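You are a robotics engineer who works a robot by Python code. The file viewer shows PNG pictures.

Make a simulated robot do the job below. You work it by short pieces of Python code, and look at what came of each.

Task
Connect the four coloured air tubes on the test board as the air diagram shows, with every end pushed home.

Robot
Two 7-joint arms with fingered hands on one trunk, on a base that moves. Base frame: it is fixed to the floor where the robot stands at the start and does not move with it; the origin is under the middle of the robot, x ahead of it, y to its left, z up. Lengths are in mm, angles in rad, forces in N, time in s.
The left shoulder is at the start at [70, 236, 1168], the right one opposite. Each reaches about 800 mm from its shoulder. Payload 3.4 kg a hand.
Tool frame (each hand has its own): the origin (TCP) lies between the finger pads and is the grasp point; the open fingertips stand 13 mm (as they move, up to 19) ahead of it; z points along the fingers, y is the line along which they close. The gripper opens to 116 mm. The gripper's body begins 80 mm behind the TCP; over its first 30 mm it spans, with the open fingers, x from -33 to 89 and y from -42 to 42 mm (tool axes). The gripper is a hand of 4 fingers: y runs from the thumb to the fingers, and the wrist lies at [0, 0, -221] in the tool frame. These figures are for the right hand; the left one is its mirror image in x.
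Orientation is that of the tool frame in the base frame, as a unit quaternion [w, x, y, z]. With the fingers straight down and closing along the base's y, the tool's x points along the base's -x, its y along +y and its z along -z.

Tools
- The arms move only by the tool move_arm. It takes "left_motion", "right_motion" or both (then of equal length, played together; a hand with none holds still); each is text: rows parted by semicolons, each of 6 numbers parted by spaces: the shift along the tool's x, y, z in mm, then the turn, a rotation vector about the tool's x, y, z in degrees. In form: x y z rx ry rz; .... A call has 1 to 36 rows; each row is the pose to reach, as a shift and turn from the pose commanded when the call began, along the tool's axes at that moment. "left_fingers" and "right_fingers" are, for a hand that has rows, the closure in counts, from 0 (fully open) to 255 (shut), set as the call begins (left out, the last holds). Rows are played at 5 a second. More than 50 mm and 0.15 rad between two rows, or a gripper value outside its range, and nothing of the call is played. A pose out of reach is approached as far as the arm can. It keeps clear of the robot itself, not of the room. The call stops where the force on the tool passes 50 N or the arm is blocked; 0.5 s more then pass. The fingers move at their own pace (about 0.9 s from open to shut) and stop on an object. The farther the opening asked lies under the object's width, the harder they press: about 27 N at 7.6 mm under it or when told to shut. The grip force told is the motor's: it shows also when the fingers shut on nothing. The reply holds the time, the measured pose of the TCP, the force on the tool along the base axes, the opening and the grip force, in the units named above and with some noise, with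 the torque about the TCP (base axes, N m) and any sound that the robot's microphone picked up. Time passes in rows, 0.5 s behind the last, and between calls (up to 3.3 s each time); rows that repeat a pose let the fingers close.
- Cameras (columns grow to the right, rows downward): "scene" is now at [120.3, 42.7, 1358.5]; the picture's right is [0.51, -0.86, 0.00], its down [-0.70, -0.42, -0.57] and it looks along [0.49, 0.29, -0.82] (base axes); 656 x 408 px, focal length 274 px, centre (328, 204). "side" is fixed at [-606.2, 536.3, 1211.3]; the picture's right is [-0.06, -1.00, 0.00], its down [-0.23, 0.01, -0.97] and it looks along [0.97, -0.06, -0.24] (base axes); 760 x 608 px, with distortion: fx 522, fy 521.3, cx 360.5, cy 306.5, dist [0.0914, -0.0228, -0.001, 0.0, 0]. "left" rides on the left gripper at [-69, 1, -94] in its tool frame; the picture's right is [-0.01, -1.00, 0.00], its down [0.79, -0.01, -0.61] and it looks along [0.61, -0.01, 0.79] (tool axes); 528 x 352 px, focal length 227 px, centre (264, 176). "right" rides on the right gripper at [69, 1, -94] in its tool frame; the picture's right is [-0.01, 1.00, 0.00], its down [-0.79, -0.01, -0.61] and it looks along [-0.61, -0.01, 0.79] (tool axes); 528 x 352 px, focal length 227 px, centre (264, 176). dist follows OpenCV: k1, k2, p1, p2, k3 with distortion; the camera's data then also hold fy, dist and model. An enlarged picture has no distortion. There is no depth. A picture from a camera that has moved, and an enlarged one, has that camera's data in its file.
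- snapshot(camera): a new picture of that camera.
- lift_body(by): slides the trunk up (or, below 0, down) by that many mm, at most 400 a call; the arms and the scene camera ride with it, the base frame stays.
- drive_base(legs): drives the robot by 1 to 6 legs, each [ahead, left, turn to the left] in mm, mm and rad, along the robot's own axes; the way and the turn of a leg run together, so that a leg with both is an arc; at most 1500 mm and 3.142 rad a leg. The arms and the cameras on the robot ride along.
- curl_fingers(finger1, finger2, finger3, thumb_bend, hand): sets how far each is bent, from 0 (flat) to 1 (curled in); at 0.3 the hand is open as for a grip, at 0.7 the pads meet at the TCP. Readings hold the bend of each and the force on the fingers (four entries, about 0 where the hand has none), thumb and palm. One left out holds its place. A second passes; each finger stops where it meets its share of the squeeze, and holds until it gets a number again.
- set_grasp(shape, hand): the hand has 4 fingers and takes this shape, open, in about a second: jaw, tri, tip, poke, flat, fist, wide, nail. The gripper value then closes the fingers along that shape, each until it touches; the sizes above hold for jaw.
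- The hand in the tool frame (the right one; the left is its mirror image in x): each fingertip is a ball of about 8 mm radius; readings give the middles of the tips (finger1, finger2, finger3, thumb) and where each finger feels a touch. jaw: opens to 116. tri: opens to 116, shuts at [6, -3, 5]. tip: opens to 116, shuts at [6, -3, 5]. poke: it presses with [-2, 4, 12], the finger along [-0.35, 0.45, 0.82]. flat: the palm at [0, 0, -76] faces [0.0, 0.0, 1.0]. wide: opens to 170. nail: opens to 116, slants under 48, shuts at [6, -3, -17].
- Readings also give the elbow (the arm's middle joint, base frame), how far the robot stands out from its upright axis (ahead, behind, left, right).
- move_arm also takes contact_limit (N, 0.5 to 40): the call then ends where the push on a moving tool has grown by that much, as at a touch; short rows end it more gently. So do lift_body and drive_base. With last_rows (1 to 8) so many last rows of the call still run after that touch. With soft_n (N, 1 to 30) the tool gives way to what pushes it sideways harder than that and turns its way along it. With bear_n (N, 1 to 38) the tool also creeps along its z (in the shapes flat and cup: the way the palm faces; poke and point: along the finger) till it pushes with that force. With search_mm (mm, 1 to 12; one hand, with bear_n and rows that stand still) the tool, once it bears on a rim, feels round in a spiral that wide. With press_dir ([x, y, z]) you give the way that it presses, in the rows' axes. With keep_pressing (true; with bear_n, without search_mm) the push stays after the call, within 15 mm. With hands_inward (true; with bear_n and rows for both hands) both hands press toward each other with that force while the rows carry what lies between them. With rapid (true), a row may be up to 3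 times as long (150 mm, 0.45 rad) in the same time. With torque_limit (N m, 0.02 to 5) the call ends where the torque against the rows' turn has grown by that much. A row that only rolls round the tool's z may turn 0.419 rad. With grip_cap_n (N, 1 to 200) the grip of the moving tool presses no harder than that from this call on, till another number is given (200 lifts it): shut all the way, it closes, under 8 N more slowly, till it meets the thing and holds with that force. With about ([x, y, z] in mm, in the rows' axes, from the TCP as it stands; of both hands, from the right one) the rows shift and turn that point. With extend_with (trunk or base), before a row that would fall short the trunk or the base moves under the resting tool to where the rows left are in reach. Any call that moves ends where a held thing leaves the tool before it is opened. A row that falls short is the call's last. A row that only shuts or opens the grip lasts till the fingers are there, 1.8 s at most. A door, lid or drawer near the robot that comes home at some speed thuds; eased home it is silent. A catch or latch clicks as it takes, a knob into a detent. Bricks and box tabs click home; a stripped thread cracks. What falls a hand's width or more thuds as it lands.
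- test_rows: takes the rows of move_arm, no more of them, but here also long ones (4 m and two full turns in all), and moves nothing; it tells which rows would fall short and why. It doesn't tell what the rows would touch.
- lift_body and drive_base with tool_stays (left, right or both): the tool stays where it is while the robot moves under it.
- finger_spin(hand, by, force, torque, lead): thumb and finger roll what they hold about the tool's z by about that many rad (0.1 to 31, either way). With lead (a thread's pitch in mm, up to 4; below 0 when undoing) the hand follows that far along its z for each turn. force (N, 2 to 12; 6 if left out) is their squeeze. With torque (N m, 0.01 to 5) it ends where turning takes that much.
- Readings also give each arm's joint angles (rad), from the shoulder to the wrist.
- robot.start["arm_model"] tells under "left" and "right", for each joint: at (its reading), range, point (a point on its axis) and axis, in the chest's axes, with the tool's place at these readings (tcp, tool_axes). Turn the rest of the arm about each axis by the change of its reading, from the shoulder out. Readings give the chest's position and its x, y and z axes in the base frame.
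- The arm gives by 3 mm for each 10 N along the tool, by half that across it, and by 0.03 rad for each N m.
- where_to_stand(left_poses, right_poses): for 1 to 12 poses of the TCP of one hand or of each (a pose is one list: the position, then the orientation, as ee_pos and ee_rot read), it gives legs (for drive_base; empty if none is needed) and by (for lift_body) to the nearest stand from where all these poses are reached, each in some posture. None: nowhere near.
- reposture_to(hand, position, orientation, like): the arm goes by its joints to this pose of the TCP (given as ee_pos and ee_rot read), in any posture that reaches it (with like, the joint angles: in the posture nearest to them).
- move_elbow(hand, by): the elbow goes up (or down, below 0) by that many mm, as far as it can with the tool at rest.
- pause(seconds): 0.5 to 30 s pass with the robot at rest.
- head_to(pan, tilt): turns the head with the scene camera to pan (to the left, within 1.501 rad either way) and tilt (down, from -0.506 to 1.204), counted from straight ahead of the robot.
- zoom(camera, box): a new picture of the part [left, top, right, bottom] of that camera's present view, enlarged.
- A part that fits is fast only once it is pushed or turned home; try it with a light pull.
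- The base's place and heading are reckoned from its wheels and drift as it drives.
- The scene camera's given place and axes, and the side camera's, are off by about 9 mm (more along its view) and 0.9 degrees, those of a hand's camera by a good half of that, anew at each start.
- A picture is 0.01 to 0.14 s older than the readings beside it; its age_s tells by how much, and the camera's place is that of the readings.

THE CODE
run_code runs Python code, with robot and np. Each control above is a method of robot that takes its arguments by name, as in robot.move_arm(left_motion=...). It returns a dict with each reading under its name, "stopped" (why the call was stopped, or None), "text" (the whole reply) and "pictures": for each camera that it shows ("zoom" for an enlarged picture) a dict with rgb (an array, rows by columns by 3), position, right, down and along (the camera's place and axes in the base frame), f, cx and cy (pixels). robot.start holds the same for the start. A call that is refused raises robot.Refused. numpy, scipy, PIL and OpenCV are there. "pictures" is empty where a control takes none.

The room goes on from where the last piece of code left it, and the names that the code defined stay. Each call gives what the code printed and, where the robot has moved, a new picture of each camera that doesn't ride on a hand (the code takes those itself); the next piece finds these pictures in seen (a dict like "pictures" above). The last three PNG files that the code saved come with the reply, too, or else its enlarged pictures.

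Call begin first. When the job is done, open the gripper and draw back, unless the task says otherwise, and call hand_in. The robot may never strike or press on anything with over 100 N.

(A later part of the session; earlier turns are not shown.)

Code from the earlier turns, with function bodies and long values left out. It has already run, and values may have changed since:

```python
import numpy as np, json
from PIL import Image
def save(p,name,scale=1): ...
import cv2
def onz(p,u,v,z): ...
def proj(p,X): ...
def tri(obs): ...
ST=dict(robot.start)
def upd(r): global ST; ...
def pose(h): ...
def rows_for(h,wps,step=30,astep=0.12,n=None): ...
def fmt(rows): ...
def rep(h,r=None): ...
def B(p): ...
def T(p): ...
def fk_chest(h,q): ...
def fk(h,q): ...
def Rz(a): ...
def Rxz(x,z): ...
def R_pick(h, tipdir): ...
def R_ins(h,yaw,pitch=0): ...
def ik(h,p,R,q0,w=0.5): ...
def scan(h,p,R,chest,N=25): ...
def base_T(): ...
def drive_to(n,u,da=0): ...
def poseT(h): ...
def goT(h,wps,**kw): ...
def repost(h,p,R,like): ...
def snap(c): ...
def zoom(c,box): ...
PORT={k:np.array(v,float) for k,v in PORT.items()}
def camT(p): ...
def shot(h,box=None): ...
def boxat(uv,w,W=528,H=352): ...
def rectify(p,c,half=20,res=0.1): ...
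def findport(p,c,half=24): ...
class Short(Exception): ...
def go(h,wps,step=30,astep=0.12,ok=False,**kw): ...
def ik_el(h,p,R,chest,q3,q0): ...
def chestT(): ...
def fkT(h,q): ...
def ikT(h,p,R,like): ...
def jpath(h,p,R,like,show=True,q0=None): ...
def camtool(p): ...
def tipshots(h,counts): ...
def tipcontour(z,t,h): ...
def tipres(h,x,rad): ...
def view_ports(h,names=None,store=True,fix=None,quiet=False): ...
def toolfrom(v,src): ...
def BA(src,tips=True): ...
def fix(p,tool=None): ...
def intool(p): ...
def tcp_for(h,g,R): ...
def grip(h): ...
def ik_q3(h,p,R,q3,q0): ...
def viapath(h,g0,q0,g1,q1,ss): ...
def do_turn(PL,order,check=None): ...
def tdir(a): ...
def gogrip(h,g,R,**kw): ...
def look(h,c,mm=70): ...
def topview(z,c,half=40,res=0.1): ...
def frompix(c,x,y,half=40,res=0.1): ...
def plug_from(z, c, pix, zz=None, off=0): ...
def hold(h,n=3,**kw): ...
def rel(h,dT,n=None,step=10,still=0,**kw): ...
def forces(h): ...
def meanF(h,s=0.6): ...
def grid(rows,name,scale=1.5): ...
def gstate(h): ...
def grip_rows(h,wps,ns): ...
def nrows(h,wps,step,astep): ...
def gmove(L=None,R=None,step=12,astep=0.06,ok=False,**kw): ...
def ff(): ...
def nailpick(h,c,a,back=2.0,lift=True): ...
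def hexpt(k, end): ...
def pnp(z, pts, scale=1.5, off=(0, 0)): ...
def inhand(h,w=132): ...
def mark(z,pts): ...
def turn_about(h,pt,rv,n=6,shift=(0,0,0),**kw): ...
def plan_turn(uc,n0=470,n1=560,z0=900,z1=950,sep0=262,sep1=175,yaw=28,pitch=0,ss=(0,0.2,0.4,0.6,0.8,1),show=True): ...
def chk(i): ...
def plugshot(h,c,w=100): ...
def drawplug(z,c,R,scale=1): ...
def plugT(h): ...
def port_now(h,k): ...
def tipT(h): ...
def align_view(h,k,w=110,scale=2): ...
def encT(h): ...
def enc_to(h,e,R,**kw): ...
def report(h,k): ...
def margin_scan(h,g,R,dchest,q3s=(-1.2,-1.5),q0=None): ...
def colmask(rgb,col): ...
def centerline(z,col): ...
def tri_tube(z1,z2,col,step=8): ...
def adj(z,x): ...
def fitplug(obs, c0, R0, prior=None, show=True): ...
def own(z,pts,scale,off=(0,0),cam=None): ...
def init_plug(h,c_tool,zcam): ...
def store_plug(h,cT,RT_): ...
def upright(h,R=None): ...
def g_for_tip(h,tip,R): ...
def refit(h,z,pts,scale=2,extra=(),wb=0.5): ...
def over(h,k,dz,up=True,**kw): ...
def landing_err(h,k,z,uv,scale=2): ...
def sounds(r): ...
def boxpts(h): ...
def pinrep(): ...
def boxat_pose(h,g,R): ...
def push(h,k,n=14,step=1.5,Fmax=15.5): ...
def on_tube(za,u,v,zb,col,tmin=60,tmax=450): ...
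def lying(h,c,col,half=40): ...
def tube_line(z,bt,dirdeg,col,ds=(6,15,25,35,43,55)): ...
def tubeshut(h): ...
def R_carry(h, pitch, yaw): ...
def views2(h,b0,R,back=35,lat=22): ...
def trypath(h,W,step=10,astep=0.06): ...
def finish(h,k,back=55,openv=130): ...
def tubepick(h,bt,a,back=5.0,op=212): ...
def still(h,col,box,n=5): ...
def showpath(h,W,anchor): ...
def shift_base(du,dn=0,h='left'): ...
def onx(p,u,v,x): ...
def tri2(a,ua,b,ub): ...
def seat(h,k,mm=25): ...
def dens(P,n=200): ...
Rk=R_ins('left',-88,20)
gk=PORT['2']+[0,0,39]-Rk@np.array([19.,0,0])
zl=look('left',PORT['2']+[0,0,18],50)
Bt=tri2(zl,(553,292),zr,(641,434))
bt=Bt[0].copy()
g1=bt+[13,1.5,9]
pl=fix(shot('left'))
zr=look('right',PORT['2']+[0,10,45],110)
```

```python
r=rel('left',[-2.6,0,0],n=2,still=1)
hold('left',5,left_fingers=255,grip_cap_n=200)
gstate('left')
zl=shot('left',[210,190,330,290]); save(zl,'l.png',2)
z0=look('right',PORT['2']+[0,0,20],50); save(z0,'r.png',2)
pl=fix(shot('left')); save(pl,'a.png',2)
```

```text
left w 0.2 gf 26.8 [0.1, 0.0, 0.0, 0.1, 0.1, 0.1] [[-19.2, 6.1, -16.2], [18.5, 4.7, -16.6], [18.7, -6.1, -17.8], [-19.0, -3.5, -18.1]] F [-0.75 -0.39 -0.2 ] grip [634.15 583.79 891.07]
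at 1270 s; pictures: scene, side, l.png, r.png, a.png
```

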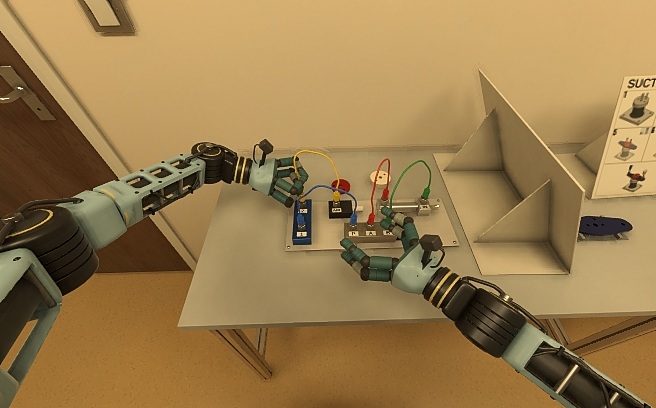

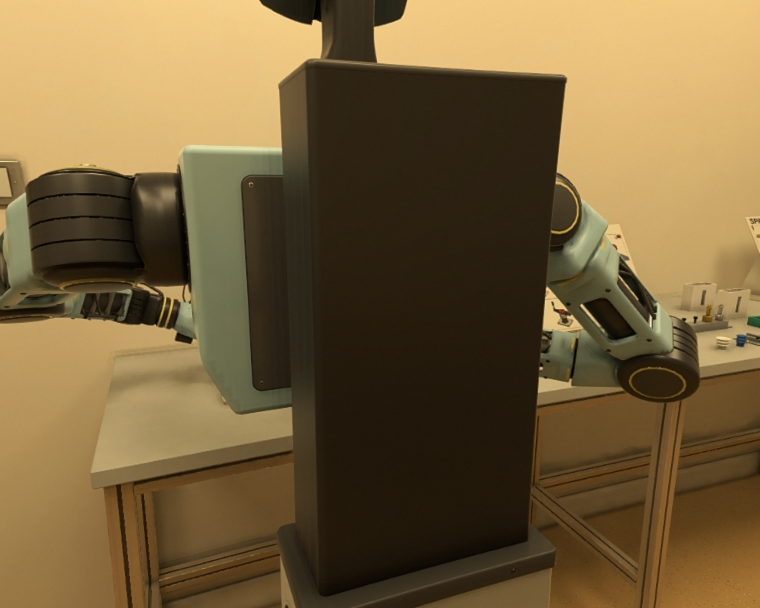

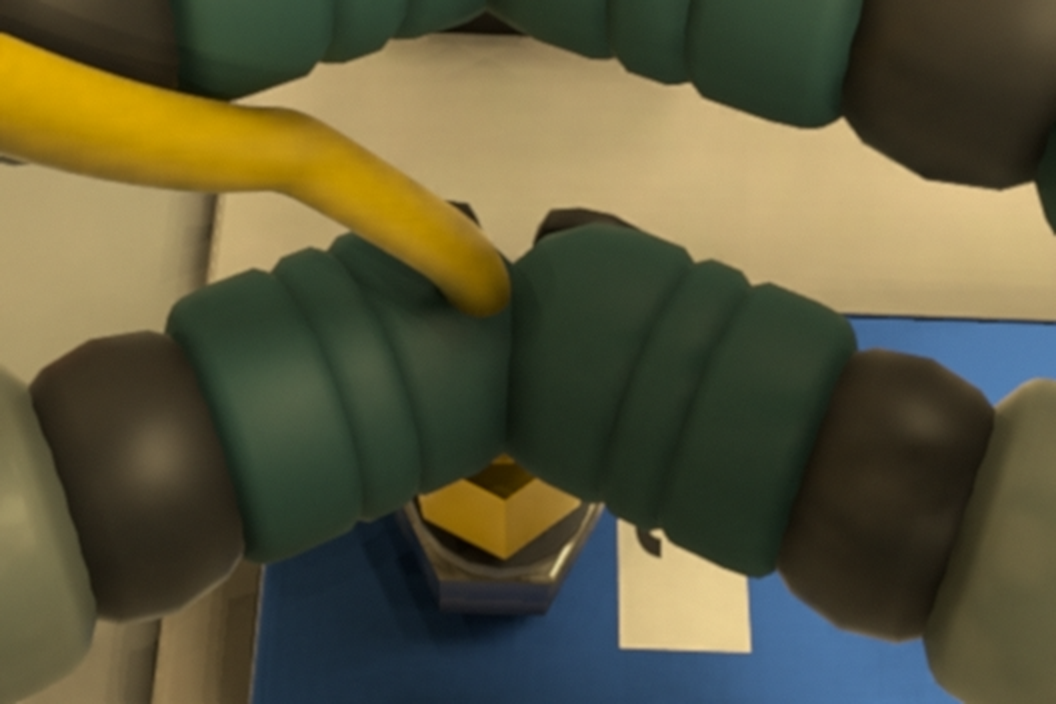

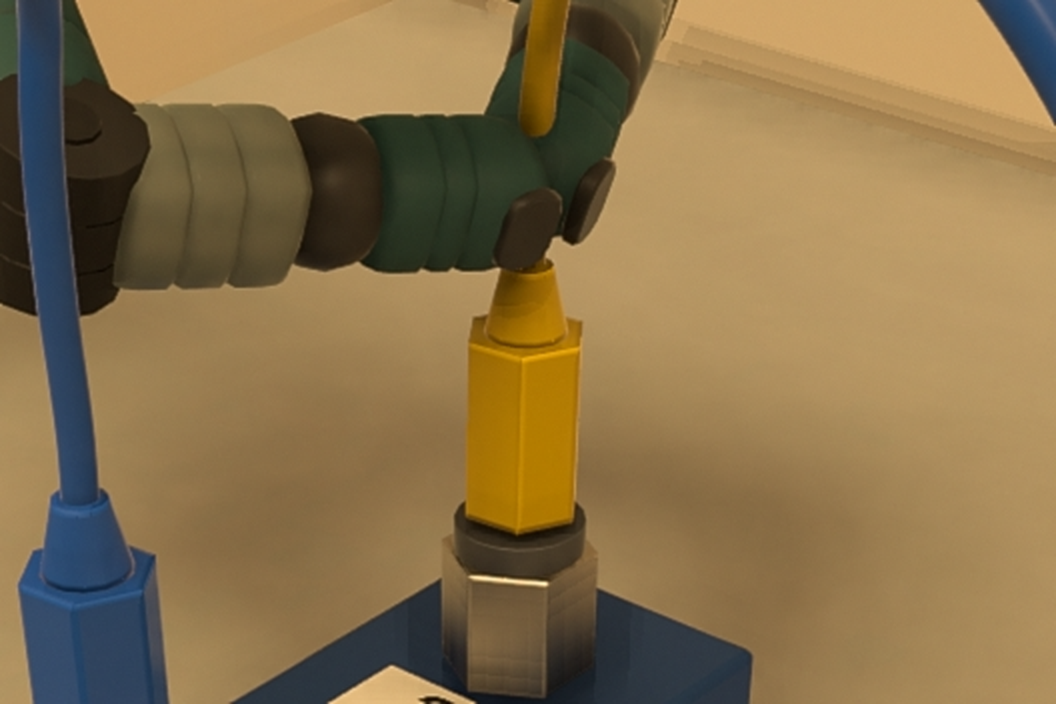

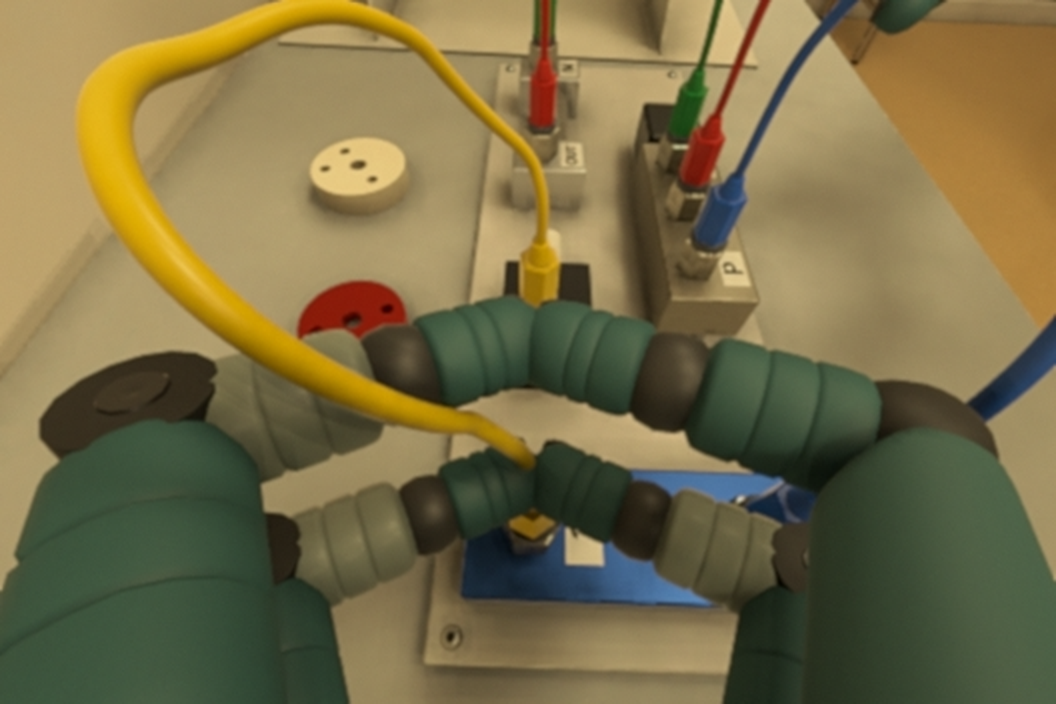

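```python
def crop2():
    zz=look('right',PORT['2']+[0,0,12],25); im=cv2.resize(zz['rgb'],None,fx=3,fy=3,interpolation=cv2.INTER_CUBIC)
    u,v=(proj(zz,PORT['2']+[0,0,12])*3).astype(int); return im[max(0,v-330):max(0,v-330)+660,u-200:u+200]
c_before=crop2()
for i in range(14):
    r=rel('left',[0,0,-1.3],n=2,still=2,contact_limit=9); F=T(ST['left_mean force'])
    print(i,r['stopped'],(grip('left')-PORT['2']).round(1),'F',F,r.get('heard'))
    if r['stopped'] or F[2]>15.5 or np.hypot(*F[:2])>6: break
c_after=crop2()
Image.fromarray(np.hstack([c_before,c_after])).save('t.png')
```

```text
0 None [-1.  -0.3 38.7] F [-0.26 -0.14  0.83] None
1 None [-1.4  0.1 36.8] F [-0.47 -0.1   3.41] None
2 None [-1.4  0.6 36.6] F [-0.54 -1.33  5.04] None
3 None [ 0.3  0.8 36.5] F [-0.36 -0.14  7.09] None
4 None [-0.2 -0.7 36.3] F [-0.96  0.2   8.55] None
5 None [-0.5 -0.3 35.8] F [-0.19 -0.23  9.81] None
6 None [-0.6 -0.4 35.8] F [-0.62  0.26 10.08] None
7 None [ 0.6 -1.8 34.3] F [-1.55 -0.36 13.48] None
8 None [ 0.2 -1.8 34. ] F [-0.75 -0.47 16.13] None
at 1281 s; pictures: scene, side, t.png
```

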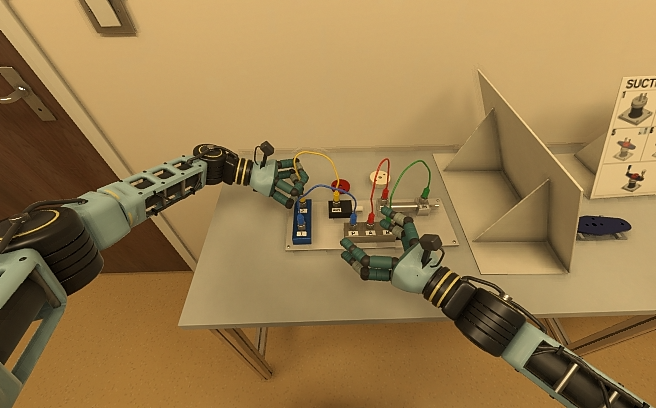

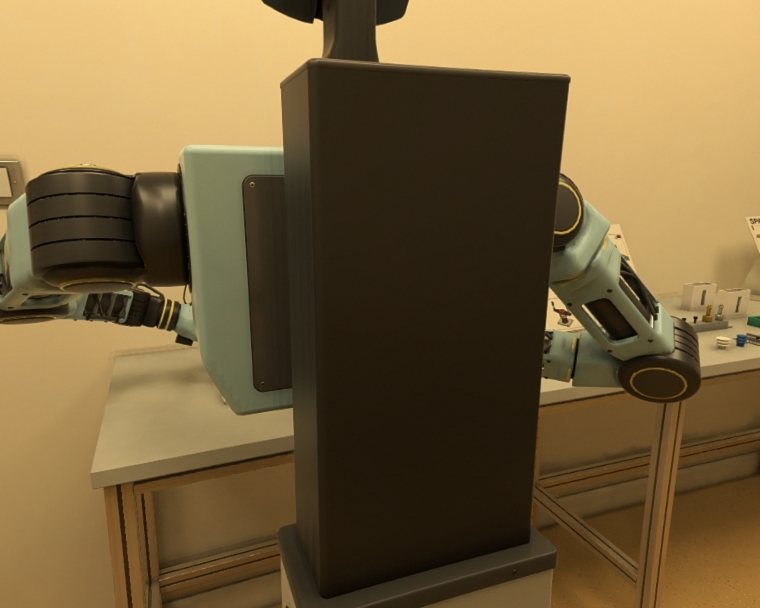

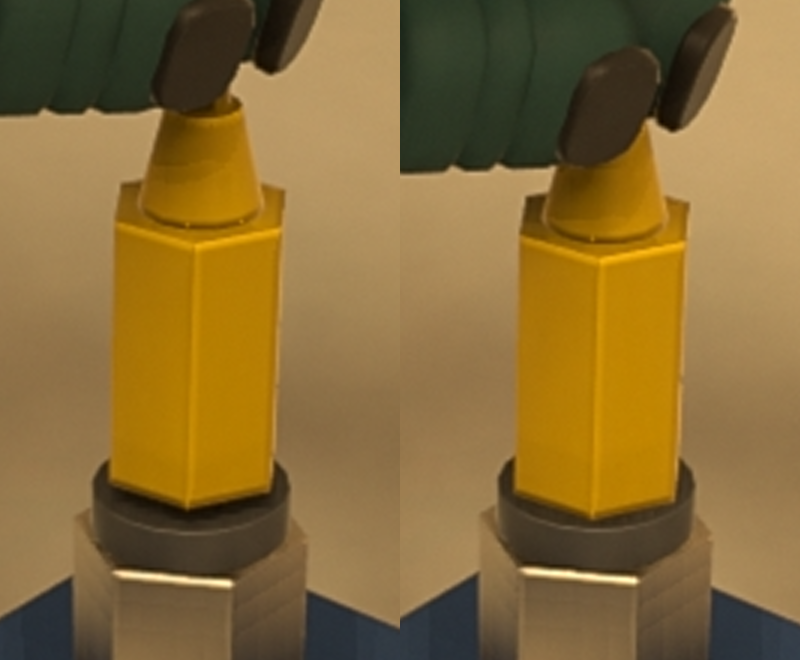

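```python
r=rel('left',[0,0,-1.2],n=2,still=2,contact_limit=9); print(T(ST['left_mean force']),r.get('heard'))
c1=crop2()
r=rel('left',[0,0,6],n=4,still=2); F=T(ST['left_mean force']); print('ease',F)
for i in range(8):
    if F[2]<-2.5: break
    r=rel('left',[0,0,1.0],n=1,still=2); F=T(ST['left_mean force']); print(F)
c2=crop2()
r=rel('left',[0,0,-1.5],n=1,still=2); print(T(ST['left_mean force']))
r=gmove(L=[(grip('left')+[1,0,0],poseT('left')[1])]*3,left_fingers=210)
r=gmove(L=[(bt+[13,0,10],Rk)],step=3,left_fingers=160,contact_limit=3)
c3=crop2()
Image.fromarray(np.hstack([c_before,c1,c2,c3])).save('t.png')
pl=fix(shot('left')); save(pl,'a.png',2)
```

```text
[-0.64 -0.71 17.81] None
ease [-0.62 -1.46  8.64]
[-1.05 -1.35  6.16]
[-1.04 -0.89  5.45]
[-1.06 -1.56  3.74]
[-0.88 -0.81  1.83]
[-0.74 -1.48 -0.2 ]
[-1.76 -0.49 -0.56]
[-1.47 -0.24 -2.58]
[-1.23 -0.62 -1.13]
at 1294 s; pictures: scene, side, t.png, a.png
```

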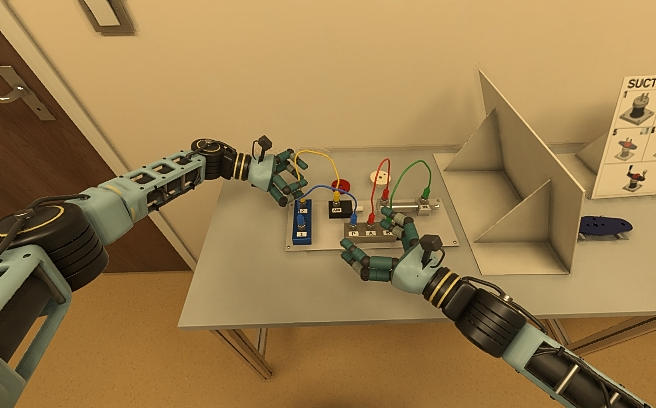

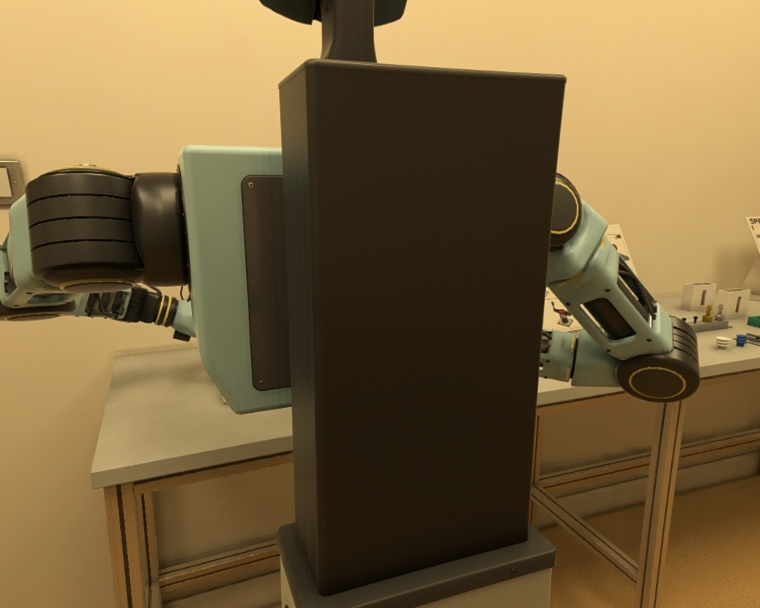

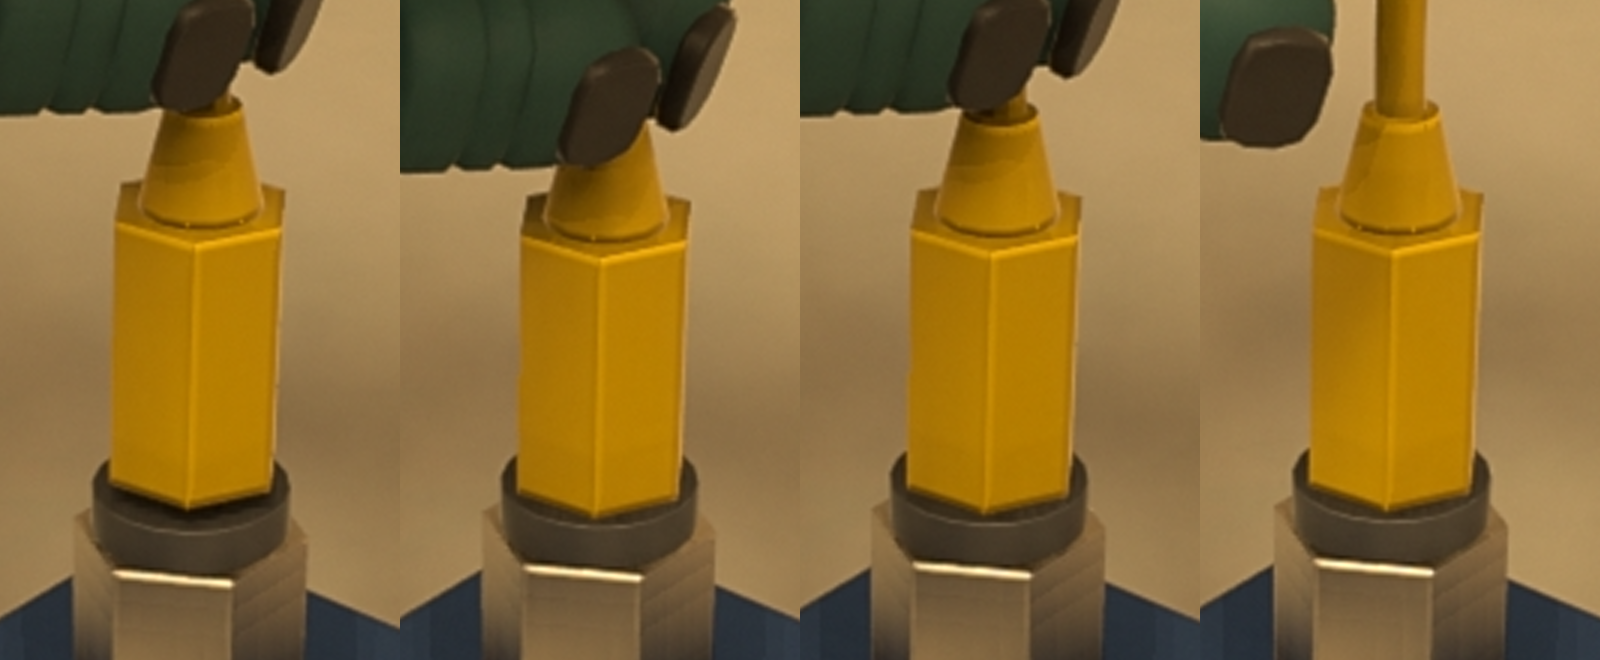

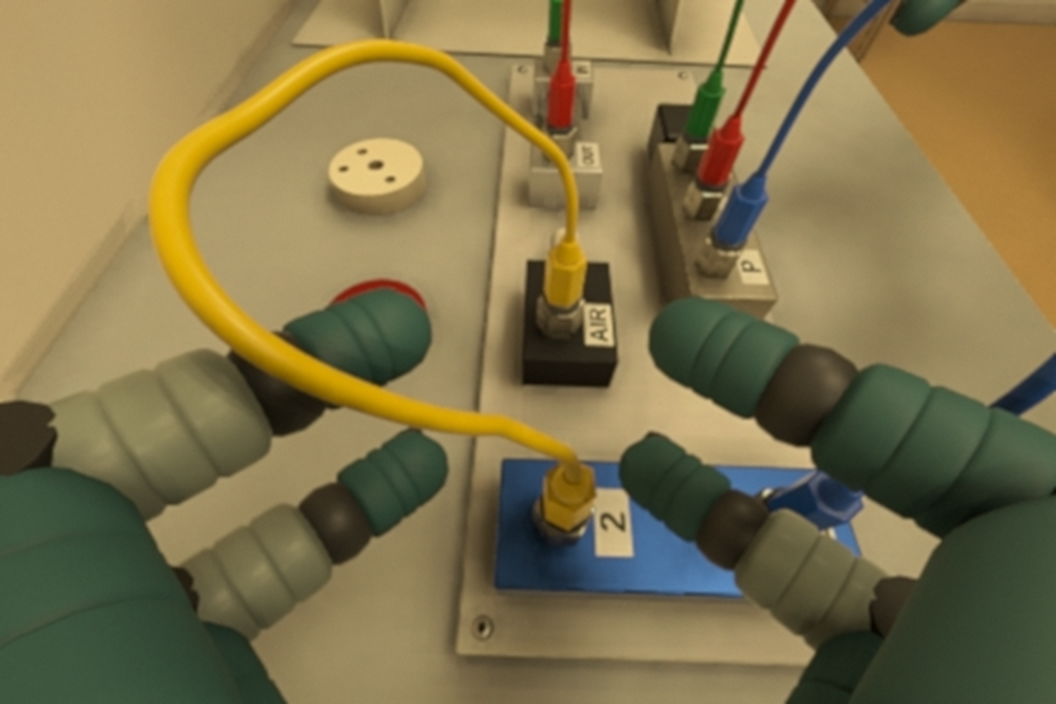

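```python
r=gmove(L=[(bt+[15,22,8],Rk),(bt+[15,55,9],Rk),(bt+[0,110,40],Rk)],step=6,contact_limit=3)
SE={k:seat('right',k,22) for k in ['1','2','AIR','P','A']}
tl=[v[0] for v in SE.values()]+[seat('left','1',22)[0]]
Image.fromarray(np.vstack([np.hstack(tl[:3]),np.hstack(tl[3:])])).save('t.png')
p=shot('left'); save(p,'l.png',2)
p=shot('right'); save(p,'r.png',2)
```

```text
at 1300 s; pictures: scene, side, t.png, l.png, r.png
```

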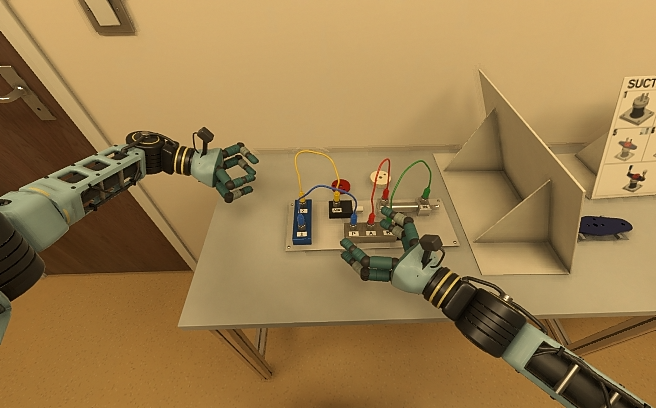

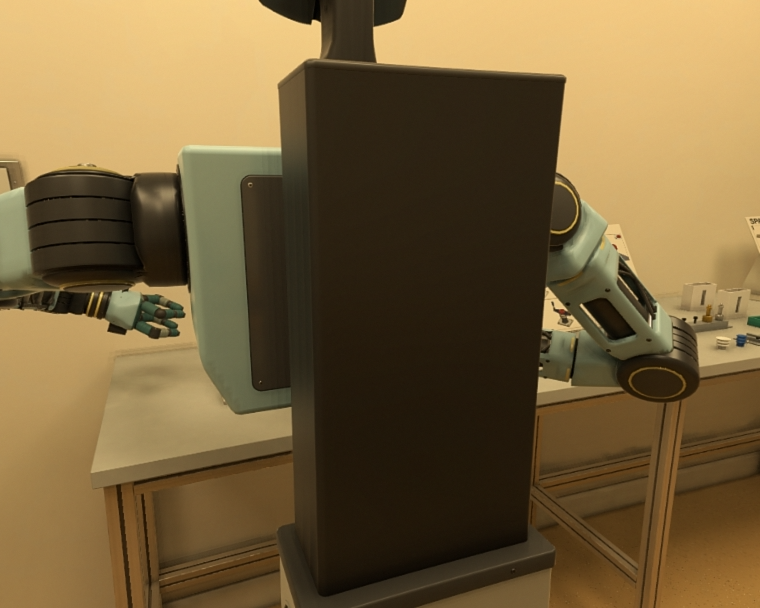

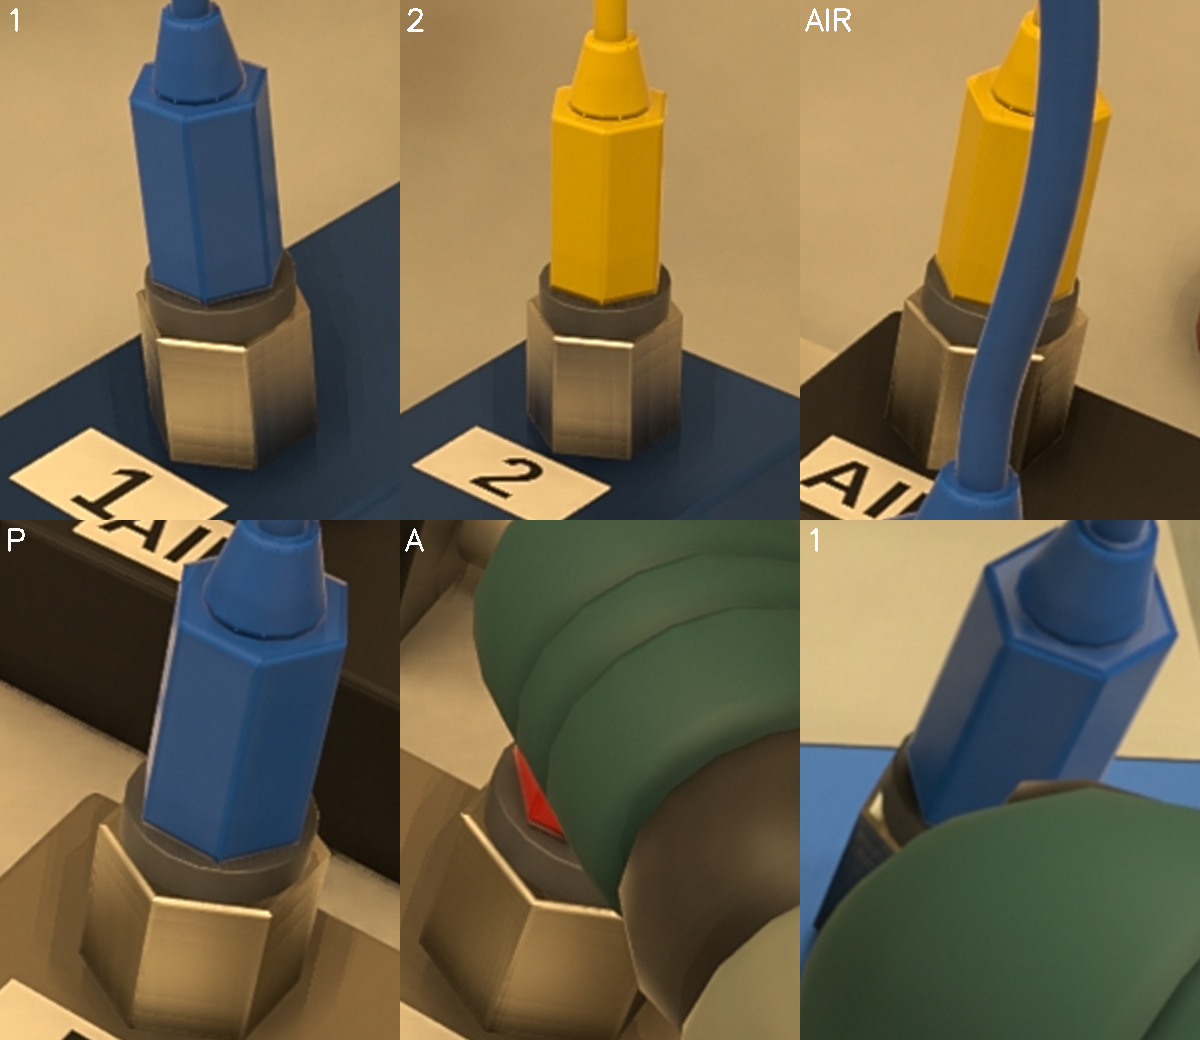

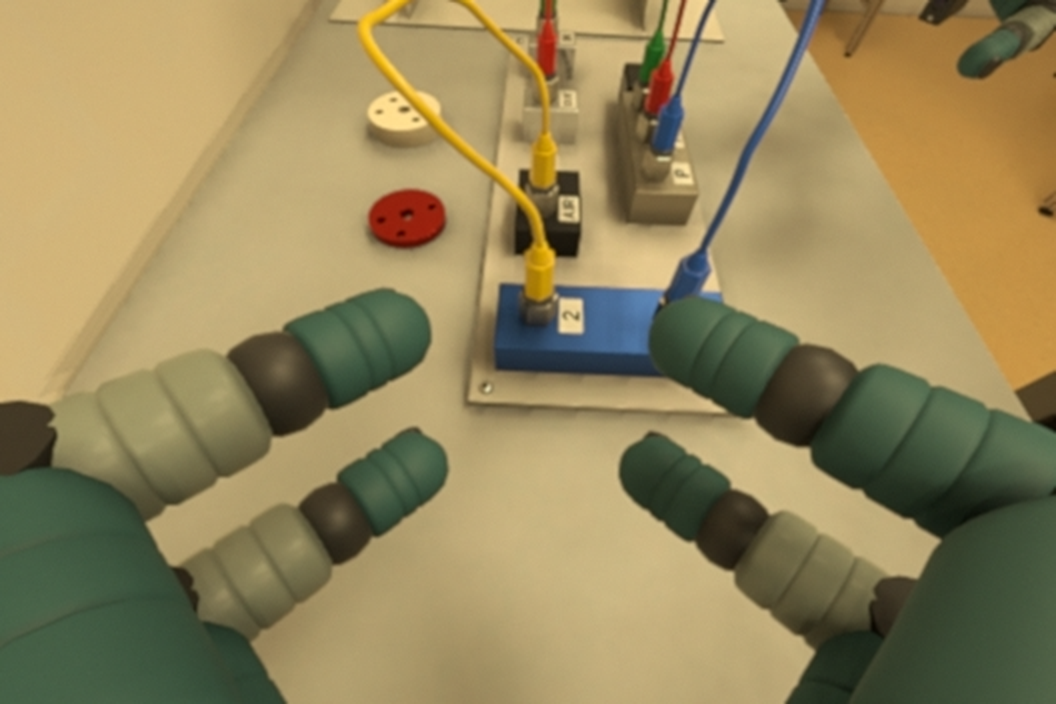

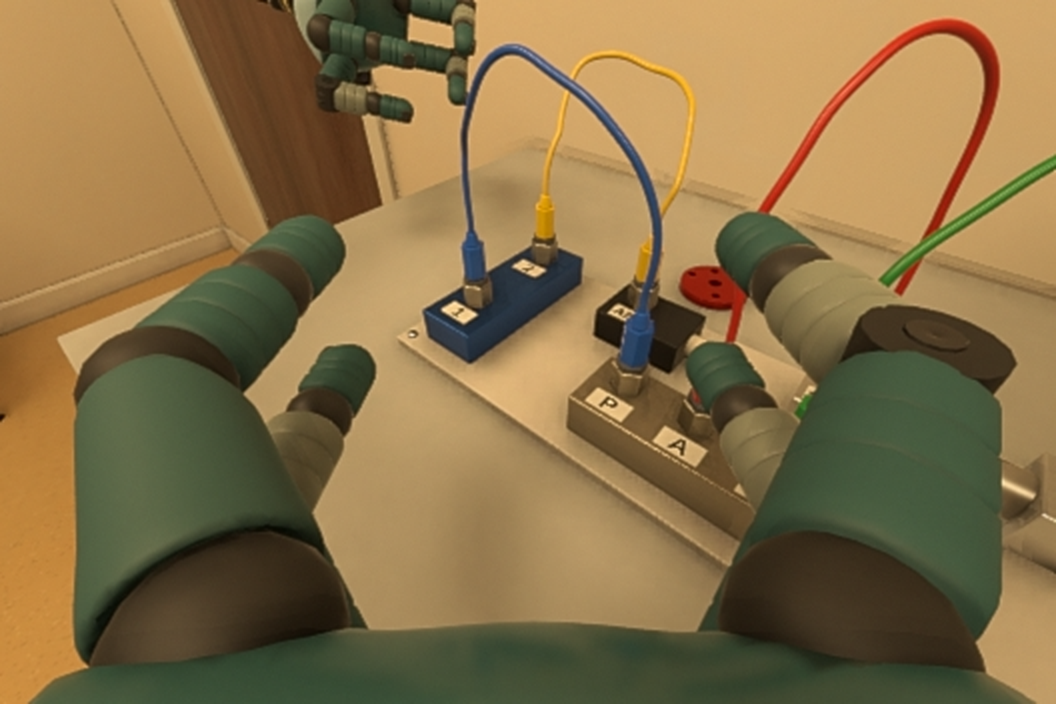

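```python
r=upd(robot.drive_base(legs=[[-125,0,0]])); print(r['stopped'],base_T(),grip('left'),grip('right'))
WLf=[(grip('left')+[-50,20,30],R_ins('left',-70,15))]
trypath('left',WLf)
r=gmove(L=WLf,step=12,left_fingers=0,ok=True)
hold('right',4,right_fingers=0)
r=upd(robot.pause(seconds=2)); print(r.get('heard'),forces('left'),forces('right'),grip('left'),grip('right'),ST['left_gripper_width'],ST['right_gripper_width'])
z=shot('scene',[270,110,460,228]); save(z,'z.png',2)
p=shot('scene'); save(p,'s.png',2)
```

```text
None (array([-82.32, 519.26]), 0.0) [508.37 695.11 922.1 ] [330.08 439.5  924.16]
7 every row is in reach
left fingertips at the last pose, as now bent (base frame): [[243.0, 831.0, 990.0], [237.0, 839.0, 953.0], [194.0, 806.0, 953.0], [200.0, 798.0, 990.0]]
None [-0.8   0.47 -0.3 ] [-0.26  0.5  -0.1 ] [456.44 716.13 953.42] [329.13 439.76 925.02] 114.3 115.6
at 1307 s; pictures: scene, side, z.png, s.png
```

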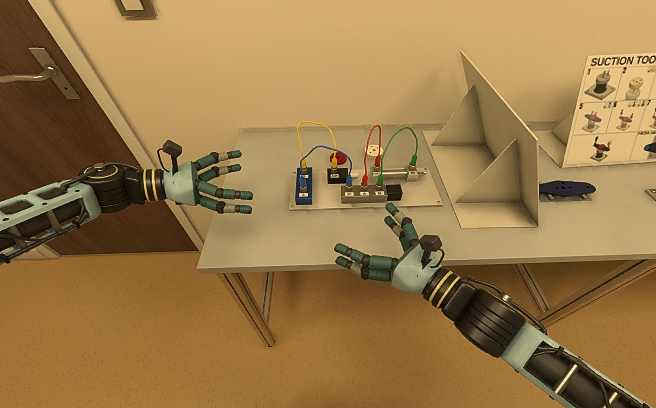

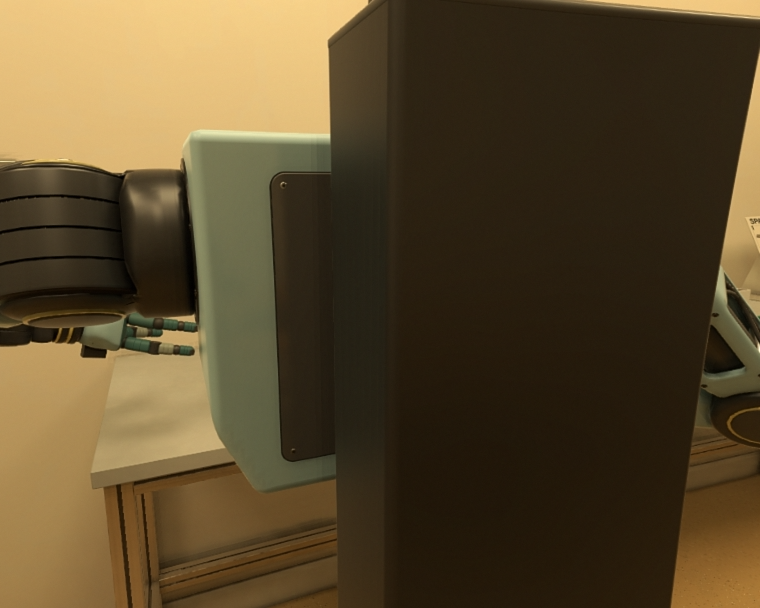

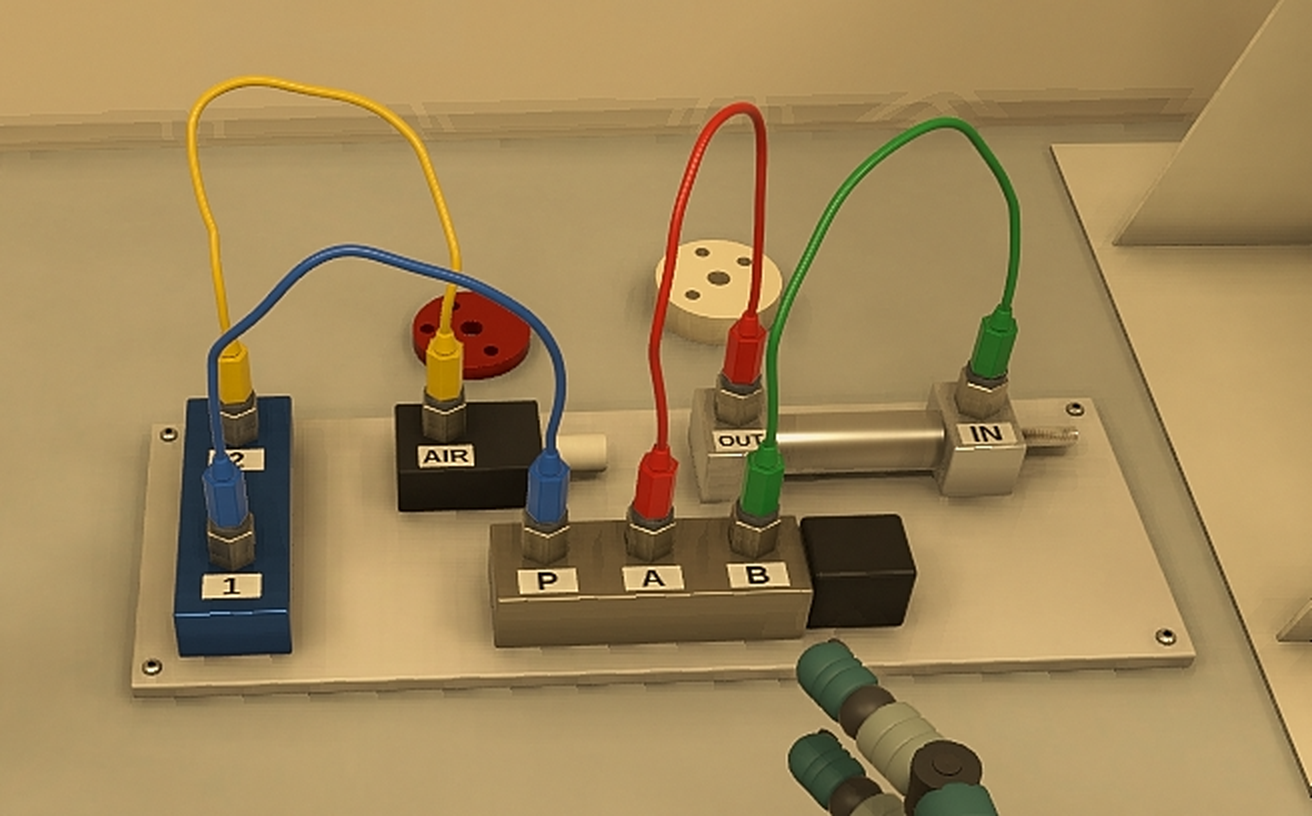

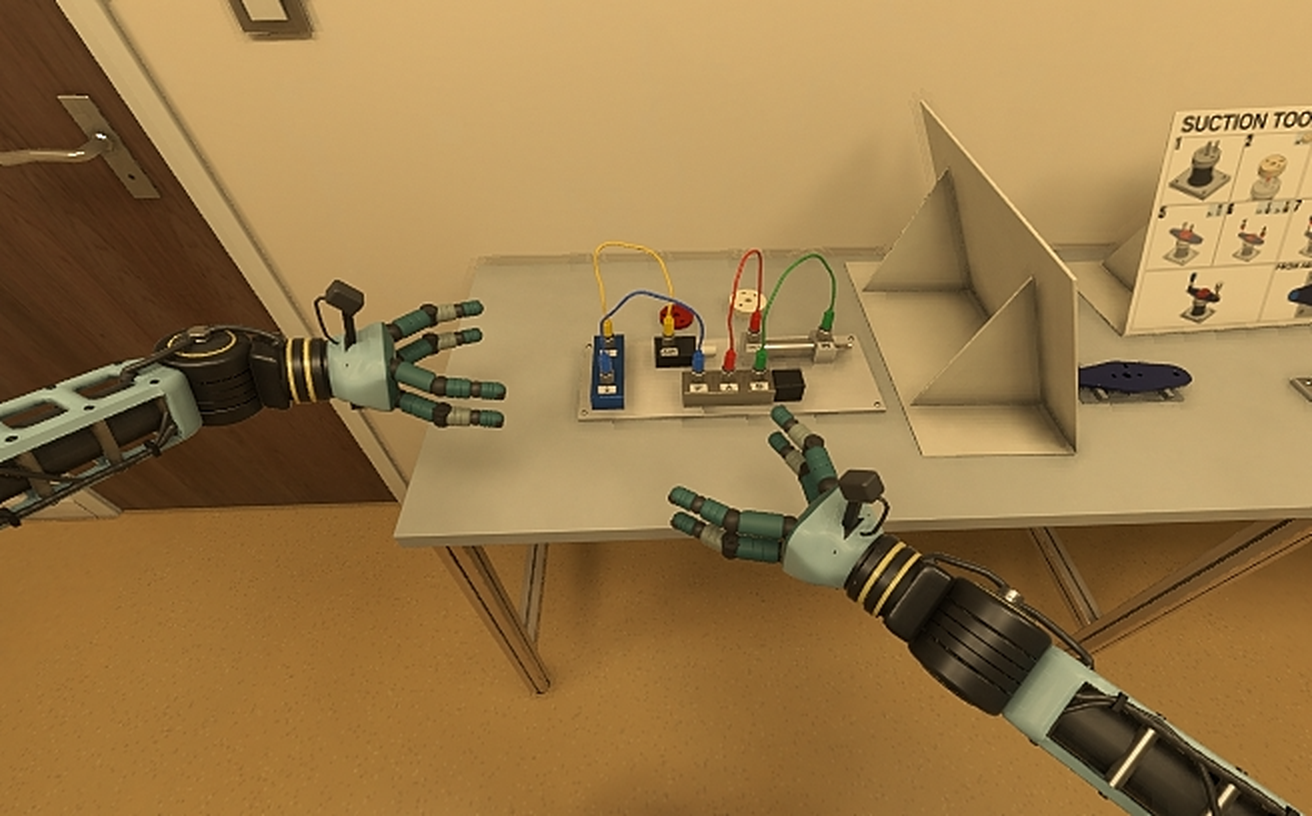

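Request:
hand_in()

```text
Handed in.
```

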